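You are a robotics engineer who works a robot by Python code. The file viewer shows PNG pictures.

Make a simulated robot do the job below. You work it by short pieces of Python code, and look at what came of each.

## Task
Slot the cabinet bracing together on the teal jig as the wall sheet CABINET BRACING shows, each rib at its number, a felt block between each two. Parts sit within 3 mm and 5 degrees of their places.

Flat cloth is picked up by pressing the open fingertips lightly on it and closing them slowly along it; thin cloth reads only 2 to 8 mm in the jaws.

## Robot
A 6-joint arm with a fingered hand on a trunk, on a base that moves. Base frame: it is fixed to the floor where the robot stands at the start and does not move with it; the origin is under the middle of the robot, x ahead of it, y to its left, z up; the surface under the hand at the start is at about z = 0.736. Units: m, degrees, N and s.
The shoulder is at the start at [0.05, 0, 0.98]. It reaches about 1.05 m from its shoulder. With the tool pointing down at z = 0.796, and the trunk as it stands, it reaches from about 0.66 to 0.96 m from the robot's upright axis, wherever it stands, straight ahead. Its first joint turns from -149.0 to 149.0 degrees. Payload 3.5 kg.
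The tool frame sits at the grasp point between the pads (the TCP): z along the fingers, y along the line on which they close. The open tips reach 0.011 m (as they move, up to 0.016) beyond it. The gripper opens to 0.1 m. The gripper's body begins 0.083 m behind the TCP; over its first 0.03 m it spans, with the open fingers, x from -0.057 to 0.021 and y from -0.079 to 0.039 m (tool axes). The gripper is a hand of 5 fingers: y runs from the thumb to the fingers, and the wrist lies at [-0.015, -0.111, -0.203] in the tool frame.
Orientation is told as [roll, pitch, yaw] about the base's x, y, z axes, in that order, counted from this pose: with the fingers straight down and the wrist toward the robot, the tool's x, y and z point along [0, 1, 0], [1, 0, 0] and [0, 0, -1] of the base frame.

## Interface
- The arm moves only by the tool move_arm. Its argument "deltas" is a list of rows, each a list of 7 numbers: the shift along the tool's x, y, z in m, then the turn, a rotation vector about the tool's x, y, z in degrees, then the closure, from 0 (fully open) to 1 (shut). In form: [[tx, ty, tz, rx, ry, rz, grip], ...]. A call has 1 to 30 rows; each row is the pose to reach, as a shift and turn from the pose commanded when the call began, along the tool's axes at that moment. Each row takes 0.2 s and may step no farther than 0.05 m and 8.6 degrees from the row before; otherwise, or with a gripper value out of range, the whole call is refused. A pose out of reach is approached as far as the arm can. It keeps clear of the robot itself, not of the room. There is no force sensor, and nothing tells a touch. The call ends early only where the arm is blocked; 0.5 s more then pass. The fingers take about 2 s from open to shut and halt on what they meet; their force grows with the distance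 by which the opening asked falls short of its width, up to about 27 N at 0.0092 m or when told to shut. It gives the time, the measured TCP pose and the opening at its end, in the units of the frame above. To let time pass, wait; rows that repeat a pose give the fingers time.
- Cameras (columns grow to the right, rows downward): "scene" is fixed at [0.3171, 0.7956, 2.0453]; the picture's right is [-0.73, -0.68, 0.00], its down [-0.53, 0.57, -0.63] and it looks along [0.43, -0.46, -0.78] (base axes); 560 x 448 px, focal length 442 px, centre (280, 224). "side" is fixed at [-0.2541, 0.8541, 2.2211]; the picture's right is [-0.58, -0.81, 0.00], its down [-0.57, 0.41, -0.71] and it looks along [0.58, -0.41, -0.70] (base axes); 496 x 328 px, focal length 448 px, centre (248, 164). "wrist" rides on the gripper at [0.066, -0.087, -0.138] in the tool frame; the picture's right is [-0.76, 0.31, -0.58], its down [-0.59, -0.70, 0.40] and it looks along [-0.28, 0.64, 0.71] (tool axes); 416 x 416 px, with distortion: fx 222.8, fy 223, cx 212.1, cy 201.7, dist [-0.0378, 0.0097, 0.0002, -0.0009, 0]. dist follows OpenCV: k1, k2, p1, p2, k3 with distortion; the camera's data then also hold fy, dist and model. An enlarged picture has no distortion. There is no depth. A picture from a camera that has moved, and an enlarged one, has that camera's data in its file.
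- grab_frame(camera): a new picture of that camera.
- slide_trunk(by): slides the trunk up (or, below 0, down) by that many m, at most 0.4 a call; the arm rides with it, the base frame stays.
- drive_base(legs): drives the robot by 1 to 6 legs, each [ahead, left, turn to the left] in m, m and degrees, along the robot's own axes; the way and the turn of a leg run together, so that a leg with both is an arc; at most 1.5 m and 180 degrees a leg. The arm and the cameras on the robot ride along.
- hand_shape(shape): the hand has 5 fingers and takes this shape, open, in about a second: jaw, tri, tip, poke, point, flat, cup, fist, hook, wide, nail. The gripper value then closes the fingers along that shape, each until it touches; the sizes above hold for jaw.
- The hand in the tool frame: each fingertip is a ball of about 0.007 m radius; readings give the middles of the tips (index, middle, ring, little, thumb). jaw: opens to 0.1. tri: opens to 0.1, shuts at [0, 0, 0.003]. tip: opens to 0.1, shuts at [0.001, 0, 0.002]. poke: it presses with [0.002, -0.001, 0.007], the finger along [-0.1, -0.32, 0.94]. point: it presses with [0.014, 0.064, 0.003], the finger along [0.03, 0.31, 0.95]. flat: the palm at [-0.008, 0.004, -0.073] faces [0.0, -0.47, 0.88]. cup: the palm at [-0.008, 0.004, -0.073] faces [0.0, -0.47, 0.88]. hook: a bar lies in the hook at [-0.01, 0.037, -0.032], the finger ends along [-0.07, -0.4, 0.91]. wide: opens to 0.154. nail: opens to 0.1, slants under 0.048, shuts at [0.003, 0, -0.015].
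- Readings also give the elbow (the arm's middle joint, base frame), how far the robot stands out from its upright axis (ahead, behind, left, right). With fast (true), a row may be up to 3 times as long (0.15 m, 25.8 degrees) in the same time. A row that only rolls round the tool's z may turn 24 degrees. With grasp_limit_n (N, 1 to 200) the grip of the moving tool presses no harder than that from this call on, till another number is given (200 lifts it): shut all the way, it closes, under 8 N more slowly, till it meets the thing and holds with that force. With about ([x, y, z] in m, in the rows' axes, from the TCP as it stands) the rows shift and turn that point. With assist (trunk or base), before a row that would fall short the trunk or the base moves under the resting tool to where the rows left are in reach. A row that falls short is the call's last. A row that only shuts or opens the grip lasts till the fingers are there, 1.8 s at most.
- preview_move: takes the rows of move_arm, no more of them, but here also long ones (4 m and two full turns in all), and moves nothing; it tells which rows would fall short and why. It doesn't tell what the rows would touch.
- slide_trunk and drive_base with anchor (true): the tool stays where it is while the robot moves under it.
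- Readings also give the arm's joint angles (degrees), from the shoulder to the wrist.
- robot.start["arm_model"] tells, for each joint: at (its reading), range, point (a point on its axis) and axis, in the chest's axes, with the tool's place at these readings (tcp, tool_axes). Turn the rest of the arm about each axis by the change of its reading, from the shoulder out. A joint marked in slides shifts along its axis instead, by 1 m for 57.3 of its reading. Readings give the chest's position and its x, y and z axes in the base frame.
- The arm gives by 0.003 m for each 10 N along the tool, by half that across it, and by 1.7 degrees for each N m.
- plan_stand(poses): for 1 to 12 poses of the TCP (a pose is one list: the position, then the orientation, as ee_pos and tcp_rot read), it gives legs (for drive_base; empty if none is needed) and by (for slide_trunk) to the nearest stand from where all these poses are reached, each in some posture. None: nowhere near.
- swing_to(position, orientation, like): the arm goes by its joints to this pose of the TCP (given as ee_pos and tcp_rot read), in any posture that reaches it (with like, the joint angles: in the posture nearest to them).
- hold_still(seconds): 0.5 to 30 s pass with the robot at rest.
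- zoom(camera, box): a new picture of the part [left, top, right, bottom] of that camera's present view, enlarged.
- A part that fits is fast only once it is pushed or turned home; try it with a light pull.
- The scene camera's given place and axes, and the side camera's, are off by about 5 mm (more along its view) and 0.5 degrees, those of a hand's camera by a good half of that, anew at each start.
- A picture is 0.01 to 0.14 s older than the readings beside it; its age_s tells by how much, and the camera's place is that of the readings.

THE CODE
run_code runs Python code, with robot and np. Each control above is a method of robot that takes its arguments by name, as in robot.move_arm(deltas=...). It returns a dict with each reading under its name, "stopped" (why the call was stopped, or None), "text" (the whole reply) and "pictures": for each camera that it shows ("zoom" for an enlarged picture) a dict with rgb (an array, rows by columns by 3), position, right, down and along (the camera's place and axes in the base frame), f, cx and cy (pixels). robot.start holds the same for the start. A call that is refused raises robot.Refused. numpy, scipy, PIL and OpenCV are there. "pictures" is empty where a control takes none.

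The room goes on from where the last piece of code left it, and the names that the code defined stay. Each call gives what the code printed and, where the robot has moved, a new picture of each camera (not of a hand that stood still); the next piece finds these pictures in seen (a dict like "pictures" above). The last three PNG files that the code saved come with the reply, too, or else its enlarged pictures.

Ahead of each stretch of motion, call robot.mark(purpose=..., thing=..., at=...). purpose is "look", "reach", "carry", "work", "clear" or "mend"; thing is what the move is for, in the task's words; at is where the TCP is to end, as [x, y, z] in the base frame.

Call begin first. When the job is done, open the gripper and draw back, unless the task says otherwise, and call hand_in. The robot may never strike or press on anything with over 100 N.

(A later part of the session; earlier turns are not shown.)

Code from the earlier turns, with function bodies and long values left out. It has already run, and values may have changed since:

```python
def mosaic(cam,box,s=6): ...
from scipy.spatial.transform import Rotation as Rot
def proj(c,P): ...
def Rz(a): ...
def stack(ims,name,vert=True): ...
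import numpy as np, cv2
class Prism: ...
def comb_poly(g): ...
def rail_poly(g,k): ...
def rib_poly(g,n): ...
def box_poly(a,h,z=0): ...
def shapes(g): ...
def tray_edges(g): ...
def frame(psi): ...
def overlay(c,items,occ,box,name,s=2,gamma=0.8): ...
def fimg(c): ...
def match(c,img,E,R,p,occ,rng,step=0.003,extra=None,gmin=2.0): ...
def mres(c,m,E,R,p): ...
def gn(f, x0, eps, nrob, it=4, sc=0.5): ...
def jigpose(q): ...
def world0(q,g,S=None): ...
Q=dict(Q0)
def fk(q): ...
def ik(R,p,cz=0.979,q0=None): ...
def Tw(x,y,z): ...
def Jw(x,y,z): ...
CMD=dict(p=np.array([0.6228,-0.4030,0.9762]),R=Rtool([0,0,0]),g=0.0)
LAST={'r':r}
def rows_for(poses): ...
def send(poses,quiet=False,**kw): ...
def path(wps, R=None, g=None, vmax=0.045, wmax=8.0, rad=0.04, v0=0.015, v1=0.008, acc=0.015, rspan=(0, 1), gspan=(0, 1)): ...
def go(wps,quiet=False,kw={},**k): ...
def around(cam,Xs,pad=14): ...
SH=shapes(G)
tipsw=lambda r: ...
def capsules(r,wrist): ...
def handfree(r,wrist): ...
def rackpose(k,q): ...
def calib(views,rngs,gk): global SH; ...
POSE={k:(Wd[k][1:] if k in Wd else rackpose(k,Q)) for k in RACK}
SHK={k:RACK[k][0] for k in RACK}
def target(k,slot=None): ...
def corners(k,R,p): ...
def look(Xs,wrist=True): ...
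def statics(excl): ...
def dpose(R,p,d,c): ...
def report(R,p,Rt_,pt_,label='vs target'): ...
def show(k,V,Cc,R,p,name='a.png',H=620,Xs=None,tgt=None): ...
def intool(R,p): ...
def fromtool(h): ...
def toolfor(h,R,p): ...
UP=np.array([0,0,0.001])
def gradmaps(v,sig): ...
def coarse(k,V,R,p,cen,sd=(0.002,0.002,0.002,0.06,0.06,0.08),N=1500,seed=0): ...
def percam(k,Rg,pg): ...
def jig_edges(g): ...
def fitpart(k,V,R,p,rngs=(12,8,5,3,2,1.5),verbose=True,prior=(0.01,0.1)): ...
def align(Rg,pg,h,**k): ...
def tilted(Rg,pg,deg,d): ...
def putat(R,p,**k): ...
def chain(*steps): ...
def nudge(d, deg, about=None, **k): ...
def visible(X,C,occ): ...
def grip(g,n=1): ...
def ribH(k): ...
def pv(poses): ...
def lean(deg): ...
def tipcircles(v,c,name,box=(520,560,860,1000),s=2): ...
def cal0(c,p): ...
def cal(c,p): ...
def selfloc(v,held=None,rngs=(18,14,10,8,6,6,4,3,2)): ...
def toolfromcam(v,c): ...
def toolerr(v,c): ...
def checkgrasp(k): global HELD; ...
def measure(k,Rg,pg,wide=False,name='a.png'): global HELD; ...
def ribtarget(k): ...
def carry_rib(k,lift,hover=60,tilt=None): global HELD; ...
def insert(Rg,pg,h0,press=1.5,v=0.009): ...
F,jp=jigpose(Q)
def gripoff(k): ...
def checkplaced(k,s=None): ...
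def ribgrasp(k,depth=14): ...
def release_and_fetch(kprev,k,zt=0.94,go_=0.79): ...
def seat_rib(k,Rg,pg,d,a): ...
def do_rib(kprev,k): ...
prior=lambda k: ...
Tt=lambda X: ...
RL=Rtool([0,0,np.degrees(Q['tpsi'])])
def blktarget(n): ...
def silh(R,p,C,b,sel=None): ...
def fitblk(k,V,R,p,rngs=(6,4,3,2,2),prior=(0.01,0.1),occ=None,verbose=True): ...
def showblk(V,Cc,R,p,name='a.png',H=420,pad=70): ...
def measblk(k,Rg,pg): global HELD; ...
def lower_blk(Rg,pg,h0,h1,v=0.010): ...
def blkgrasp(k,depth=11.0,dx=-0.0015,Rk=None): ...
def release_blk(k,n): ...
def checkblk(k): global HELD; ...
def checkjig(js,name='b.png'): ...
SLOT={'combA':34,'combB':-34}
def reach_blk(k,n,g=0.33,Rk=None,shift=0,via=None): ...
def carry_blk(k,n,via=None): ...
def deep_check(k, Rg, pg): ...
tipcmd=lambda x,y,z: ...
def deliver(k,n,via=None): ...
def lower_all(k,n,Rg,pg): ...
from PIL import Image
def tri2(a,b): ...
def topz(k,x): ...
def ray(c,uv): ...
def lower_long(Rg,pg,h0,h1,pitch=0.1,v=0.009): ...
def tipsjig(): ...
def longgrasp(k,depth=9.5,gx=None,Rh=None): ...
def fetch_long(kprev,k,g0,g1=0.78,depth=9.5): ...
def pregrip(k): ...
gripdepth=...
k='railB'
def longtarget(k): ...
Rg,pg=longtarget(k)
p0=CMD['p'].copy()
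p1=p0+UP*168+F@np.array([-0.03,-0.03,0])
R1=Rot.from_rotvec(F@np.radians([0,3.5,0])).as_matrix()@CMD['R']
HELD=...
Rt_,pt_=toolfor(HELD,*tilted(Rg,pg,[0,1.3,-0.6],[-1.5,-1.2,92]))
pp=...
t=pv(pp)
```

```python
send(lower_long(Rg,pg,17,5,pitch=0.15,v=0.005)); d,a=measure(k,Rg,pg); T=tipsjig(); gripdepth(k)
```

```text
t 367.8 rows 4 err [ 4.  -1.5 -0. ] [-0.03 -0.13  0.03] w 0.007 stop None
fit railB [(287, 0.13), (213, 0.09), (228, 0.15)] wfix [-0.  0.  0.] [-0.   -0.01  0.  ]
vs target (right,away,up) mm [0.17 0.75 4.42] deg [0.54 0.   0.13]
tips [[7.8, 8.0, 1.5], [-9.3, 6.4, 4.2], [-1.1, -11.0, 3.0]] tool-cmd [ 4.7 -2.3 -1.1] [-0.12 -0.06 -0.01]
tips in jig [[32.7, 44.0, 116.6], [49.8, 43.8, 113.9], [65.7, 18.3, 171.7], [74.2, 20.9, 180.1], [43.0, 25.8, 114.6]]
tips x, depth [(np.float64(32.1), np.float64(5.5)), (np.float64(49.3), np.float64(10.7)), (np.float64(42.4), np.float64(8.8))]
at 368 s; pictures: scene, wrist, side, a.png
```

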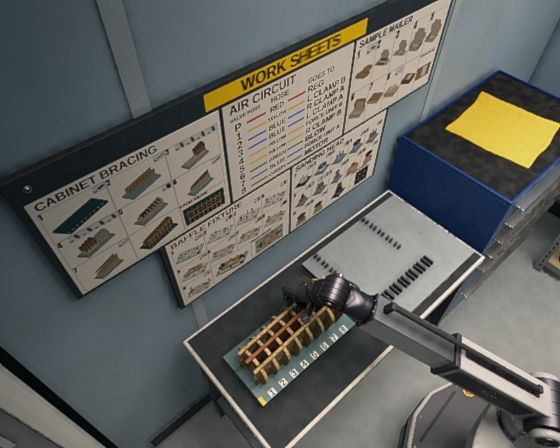

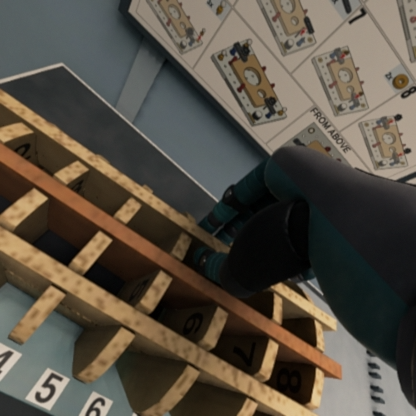

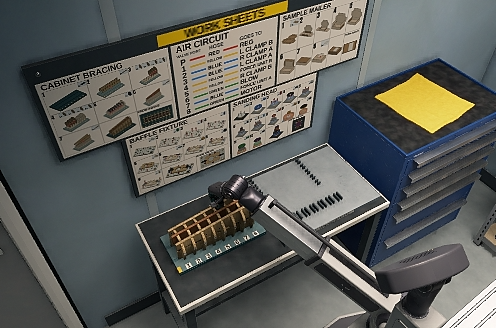

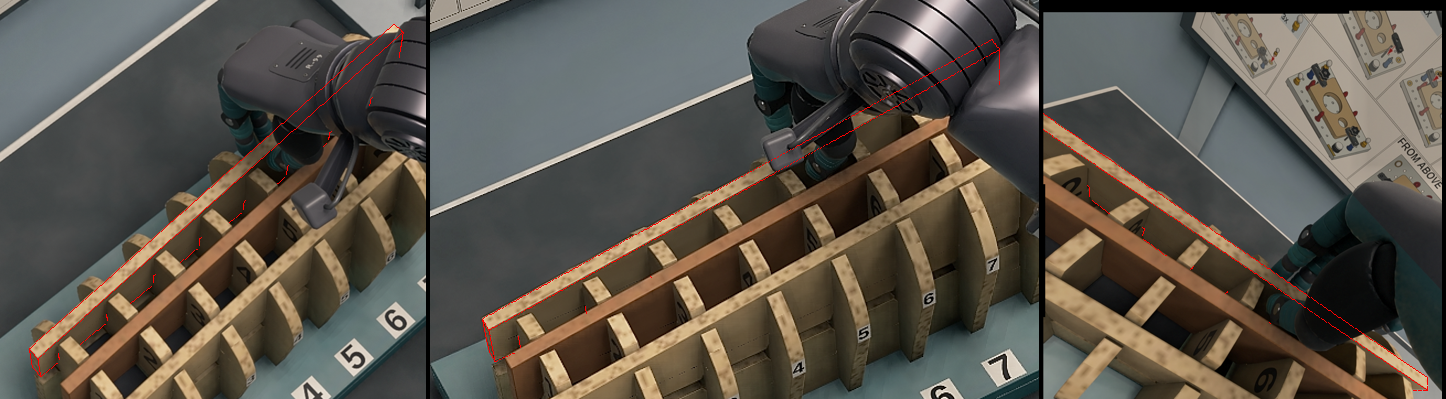

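```python
robot.mark(purpose='clear',thing='top rail',at=[float(v) for v in CMD['p']+UP*75])
r=send(grip(0.885)); print((np.array(r['fingertips'])[[0,1,4]]*1000).round(1).tolist())
HELD=intool(LAST['R'],LAST['p']-UP*3); d,a=measure(k,Rg,pg); T=tipsjig()
```

```text
t 369.0 rows 1 err [ 2.8 -2.8  0.6] [-0.03 -0.13  0.03] w 0.0082 stop None
[[8.3, 11.7, 2.5], [-9.4, 9.7, 4.1], [-0.3, -13.2, 2.5]]
fit railB [(283, 0.11), (207, 0.1), (211, 0.21)] wfix [-0.1 -0.   0. ] [ 0.   -0.02  0.01]
vs target (right,away,up) mm [0.01 0.47 0.32] deg [ 0.11 -0.09  0.04]
tips [[8.3, 11.7, 2.5], [-9.4, 9.7, 4.1], [-0.3, -13.2, 2.5]] tool-cmd [ 4.8 -2.2 -0.4] [-0.09 -0.01 -0.02]
tips in jig [[31.8, 47.9, 116.4], [49.6, 47.2, 114.8], [65.6, 18.5, 172.4], [74.1, 21.1, 180.8], [42.2, 23.7, 115.7]]
at 369 s; pictures: scene, wrist, side, a.png
```

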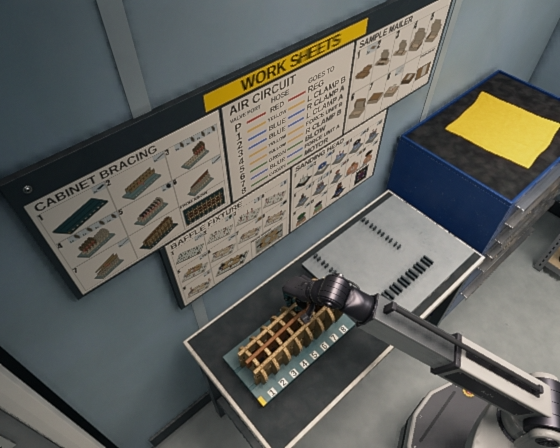

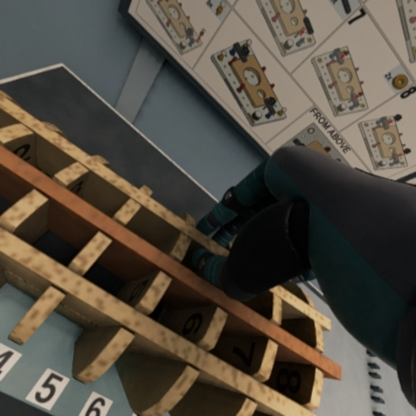

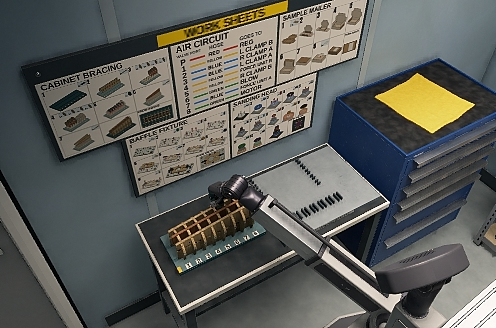

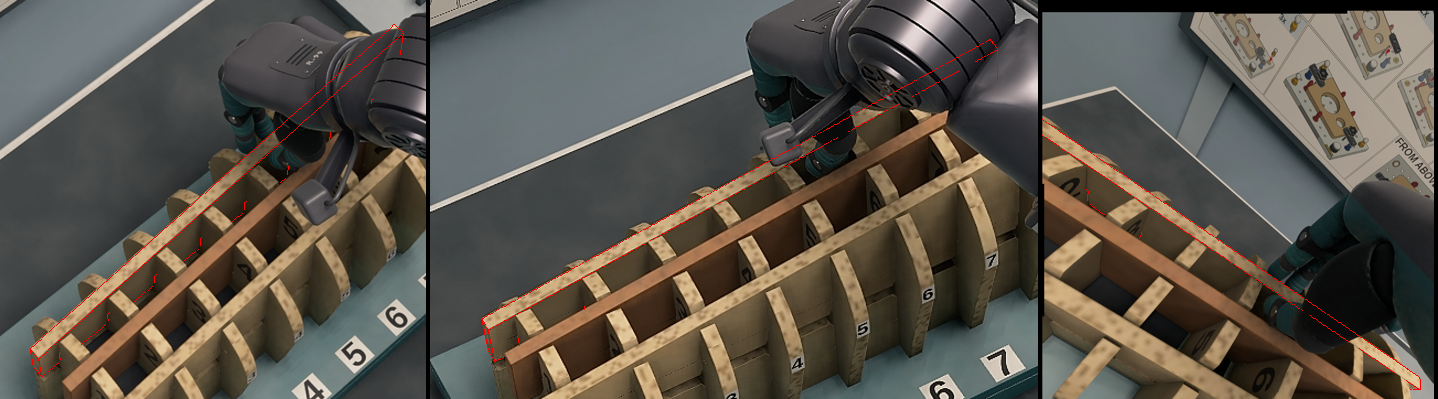

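```python
POSE[k]=(LAST['R'],LAST['p'])
ptop=np.r_[CMD['p'][:2],Q['jz']+0.205]; pend=Tw(110,150,230)
robot.mark(purpose='clear',thing='top rail',at=[float(v) for v in pend])
pp=path([ptop,pend],R=RL,g=0.0,rad=[0.03],v0=0.004,v1=0.006,acc=0.007,vmax=0.035,rspan=(0.2,0.9),gspan=(0.14,0.85)); t=pv(pp); print(t,len(pp))
if t.startswith('every'):
    r=send(pp); print(r['gripper_width'])
    V=checkjig(['railA','railB','spine']+[f'rib{i}' for i in range(1,9)]+['combA','combB'])
```

```text
every row is in reach 16
t 372.8 rows 16 err [ 3.4 -1.9  2. ] [-0.09  0.11  0.08] w 0.0995 stop None
0.0995
railA (right,away,up) mm [0.23 0.94 1.08] deg [ 0.45 -0.1   0.08]
railB (right,away,up) mm [0.16 1.48 1.26] deg [ 0.38 -0.09  0.03]
spine (right,away,up) mm [0.05 1.04 1.21] deg [ 0.13 -0.1   0.1 ]
rib1 (right,away,up) mm [-0.05  0.43  1.4 ] deg [ 0.05 -0.01 -0.05]
rib2 (right,away,up) mm [0.23 0.66 1.  ] deg [ 0.02 -0.08  0.02]
rib3 (right,away,up) mm [0.82 0.81 0.55] deg [-0.04 -0.31  0.  ]
rib4 (right,away,up) mm [0.29 0.97 0.61] deg [ 0.04 -0.04  0.03]
rib5 (right,away,up) mm [0.28 1.03 0.5 ] deg [ 0.02 -0.03 -0.04]
rib6 (right,away,up) mm [0.15 0.91 0.84] deg [0.01 0.13 0.02]
rib7 (right,away,up) mm [0.37 0.95 0.89] deg [ 0.01 -0.06 -0.02]
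rib8 (right,away,up) mm [0.47 0.88 1.08] deg [ 0.   -0.06 -0.02]
combA (right,away,up) mm [-0.16 -4.2   1.39] deg [-2.06  0.28 -1.14]
combB (right,away,up) mm [-0.1  -0.34  2.08] deg [-0.11  0.03  0.13]
at 373 s; pictures: scene, wrist, side, b.png
```

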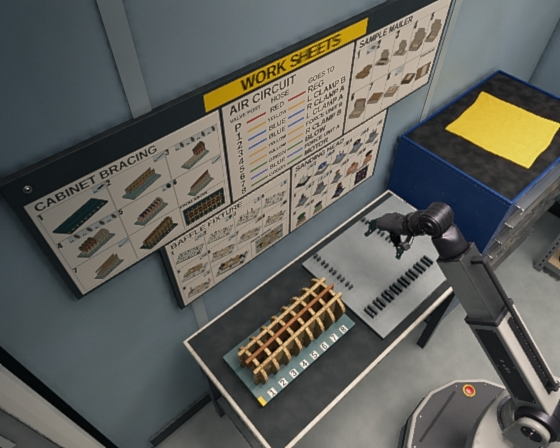

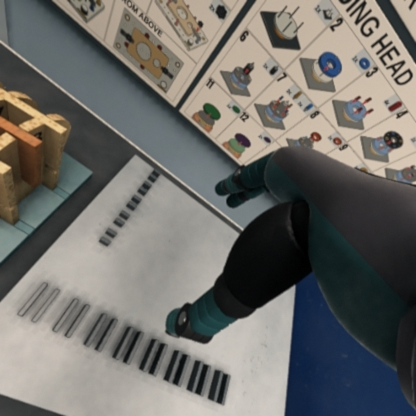

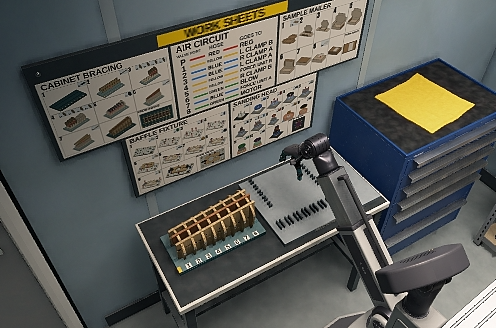

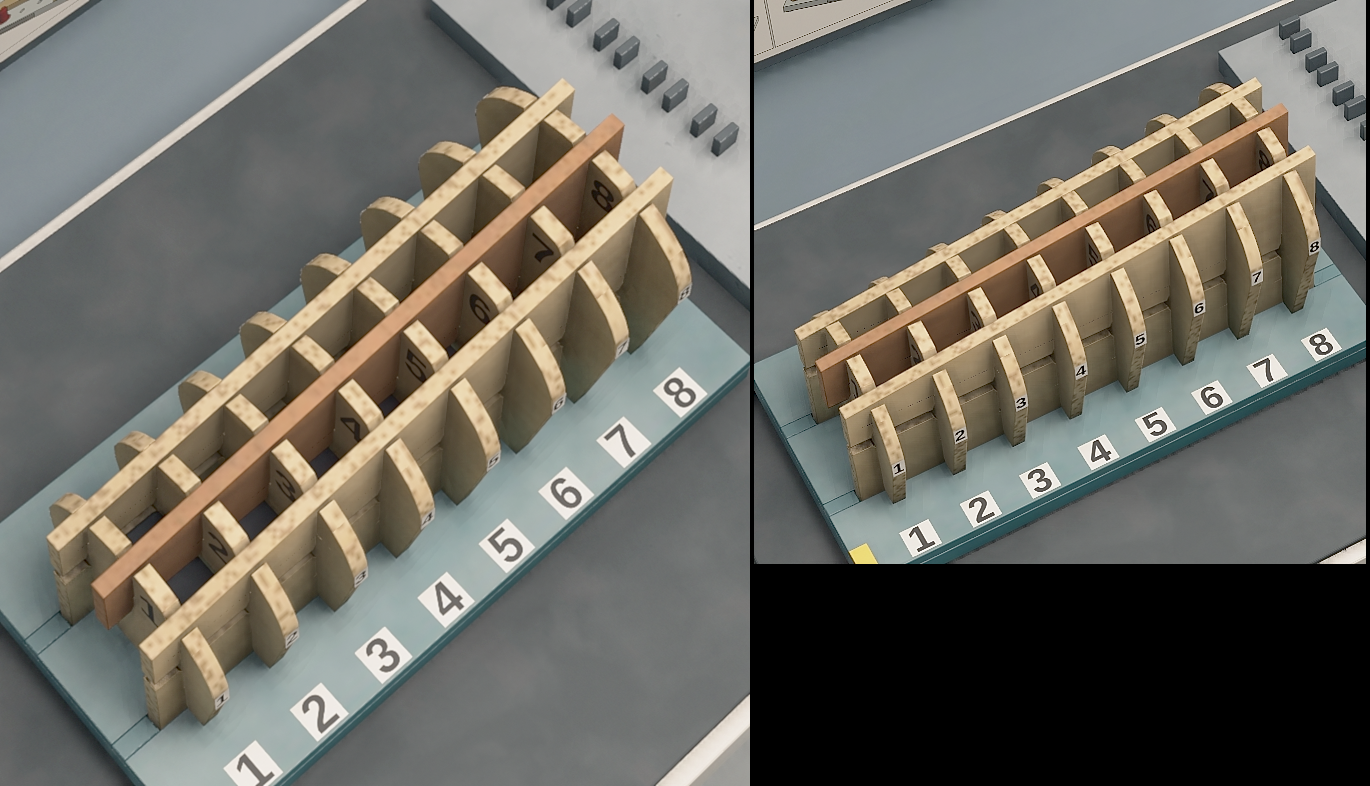

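```python
for j in ('combA','combB'): POSE[j]=target(j,SLOT[j])
occ=[(SH[SHK[j]],)+tuple(POSE[j]) for j in POSE]
L=[(SH[SHK[j]].E,)+tuple(POSE[j])+((255,0,0),) for j in ('combA','combB')]
Xl=np.vstack([Jw(x,y,z) for x in (-175,-120) for y in (-55,55) for z in (0,70)])
Xr=np.vstack([Jw(x,y,z) for x in (140,175) for y in (-55,55) for z in (0,75)])
V=look(Xl); cw,nr,e=selfloc(V[2]); print('wrist selfloc',nr,round(e,2)); ims=[]
for v,c,Xs in zip(V,[cal(V[0],Q),cal(V[1],Q),cw],[Xl,Xl,Xr]):
    c=dict(c,rgb=v['rgb']); uv=proj(c,Xs); h,w=v['rgb'].shape[:2]
    l,t=np.maximum(uv.min(0)-15,0); rr,b=np.minimum(uv.max(0)+15,[w,h])
    ims.append(overlay(c,L,occ,[l,t,rr,b],None,min(600/(b-t),620/(rr-l)),gamma=0.6))
stack(ims,'a.png',False)
m=mosaic('side',[25,55,165,165]); Image.fromarray((255*(m['rgb']/255.)**0.7).astype(np.uint8)).resize((1400,1100),Image.LANCZOS).save('b.png')
m=mosaic('scene',[15,120,245,305]); Image.fromarray((255*(m['rgb']/255.)**0.7).astype(np.uint8)).save('c.png')
```

```text
wrist selfloc 413 0.34
at 373 s; pictures: a.png, b.png, c.png
```

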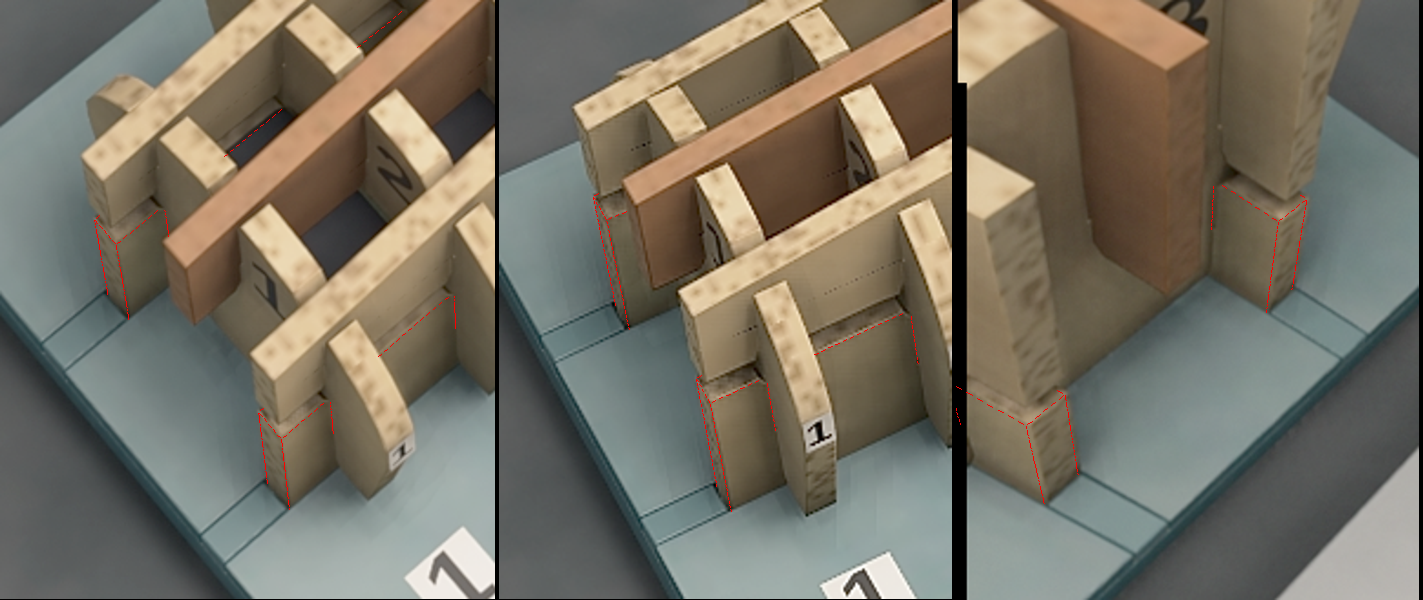

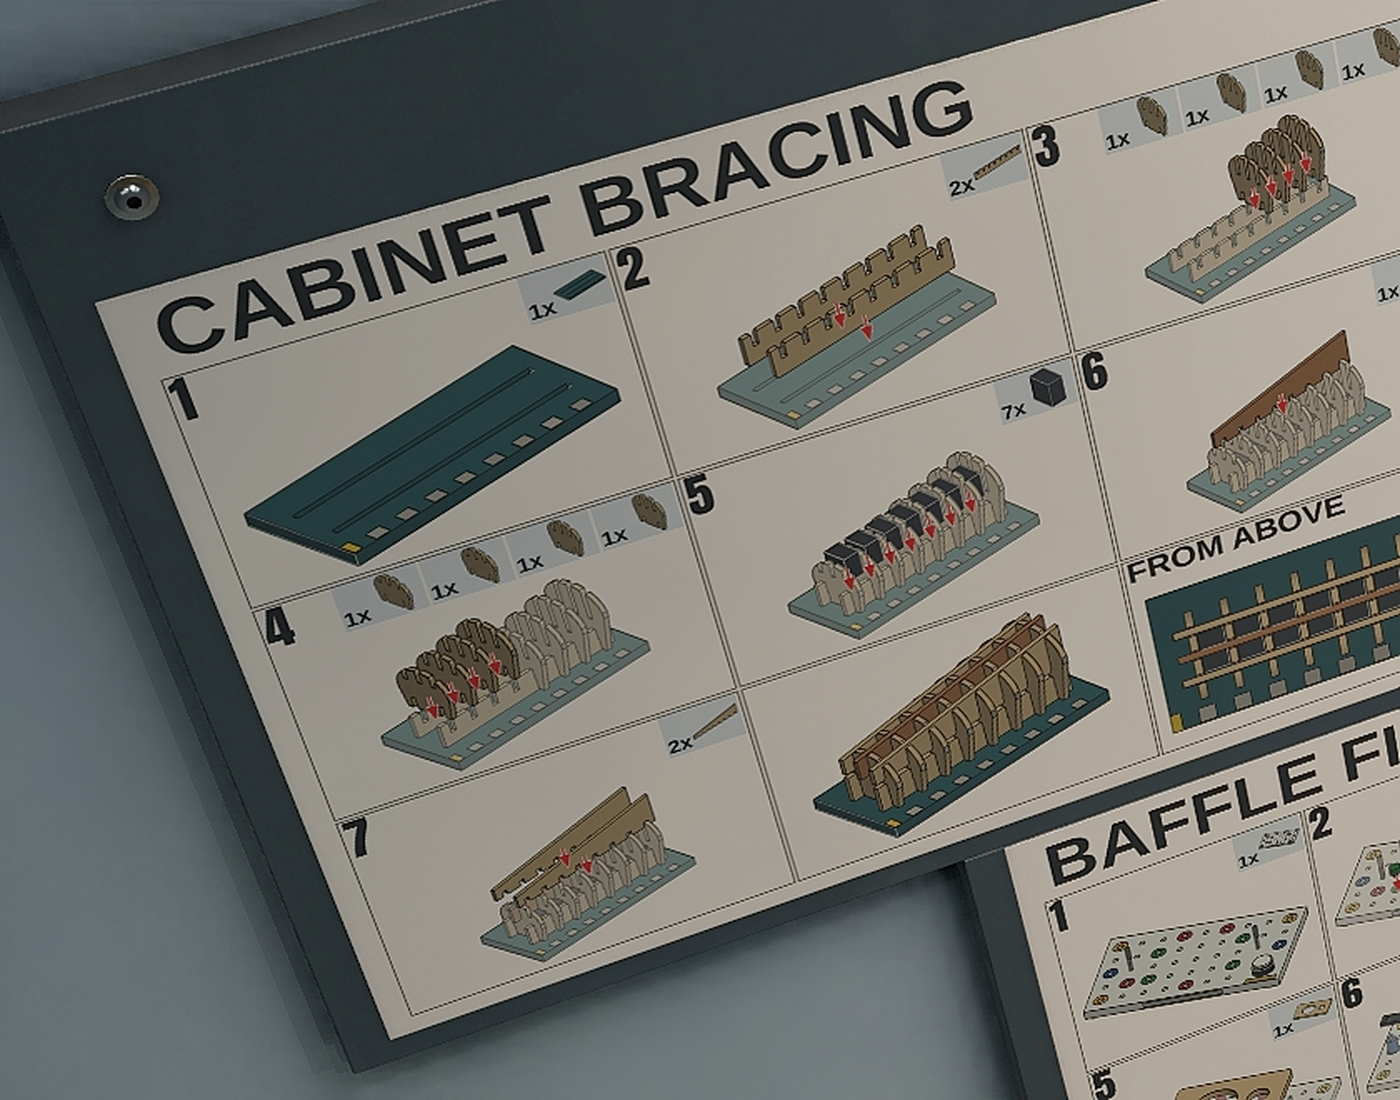

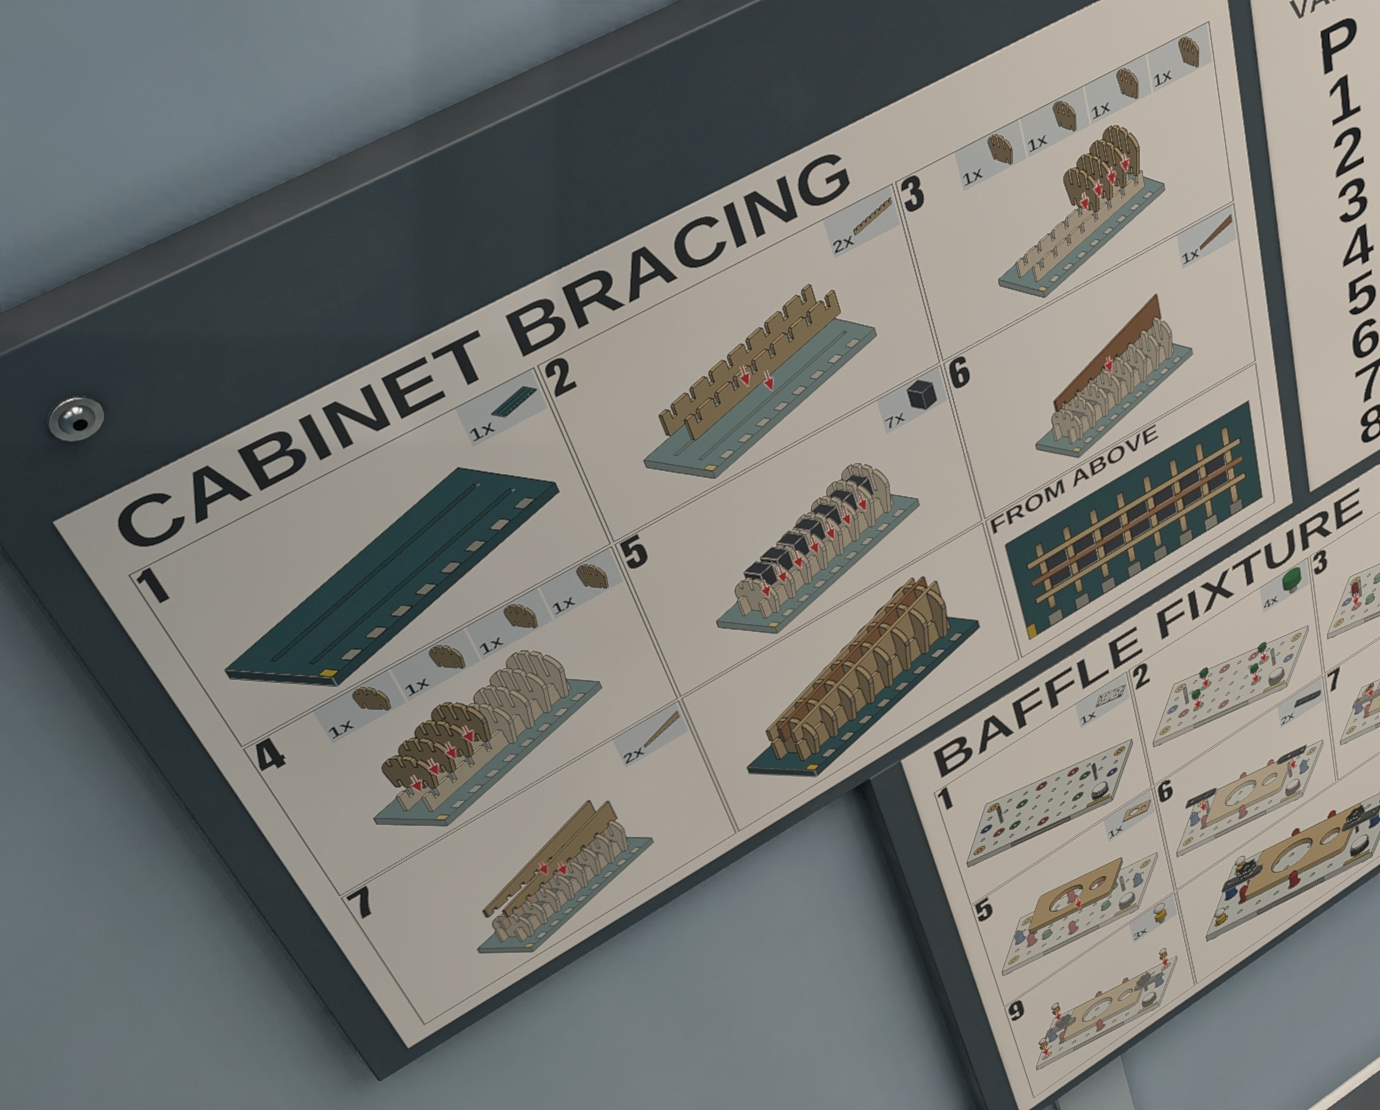

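Request:
hand_in()

```text
Handed in.
```

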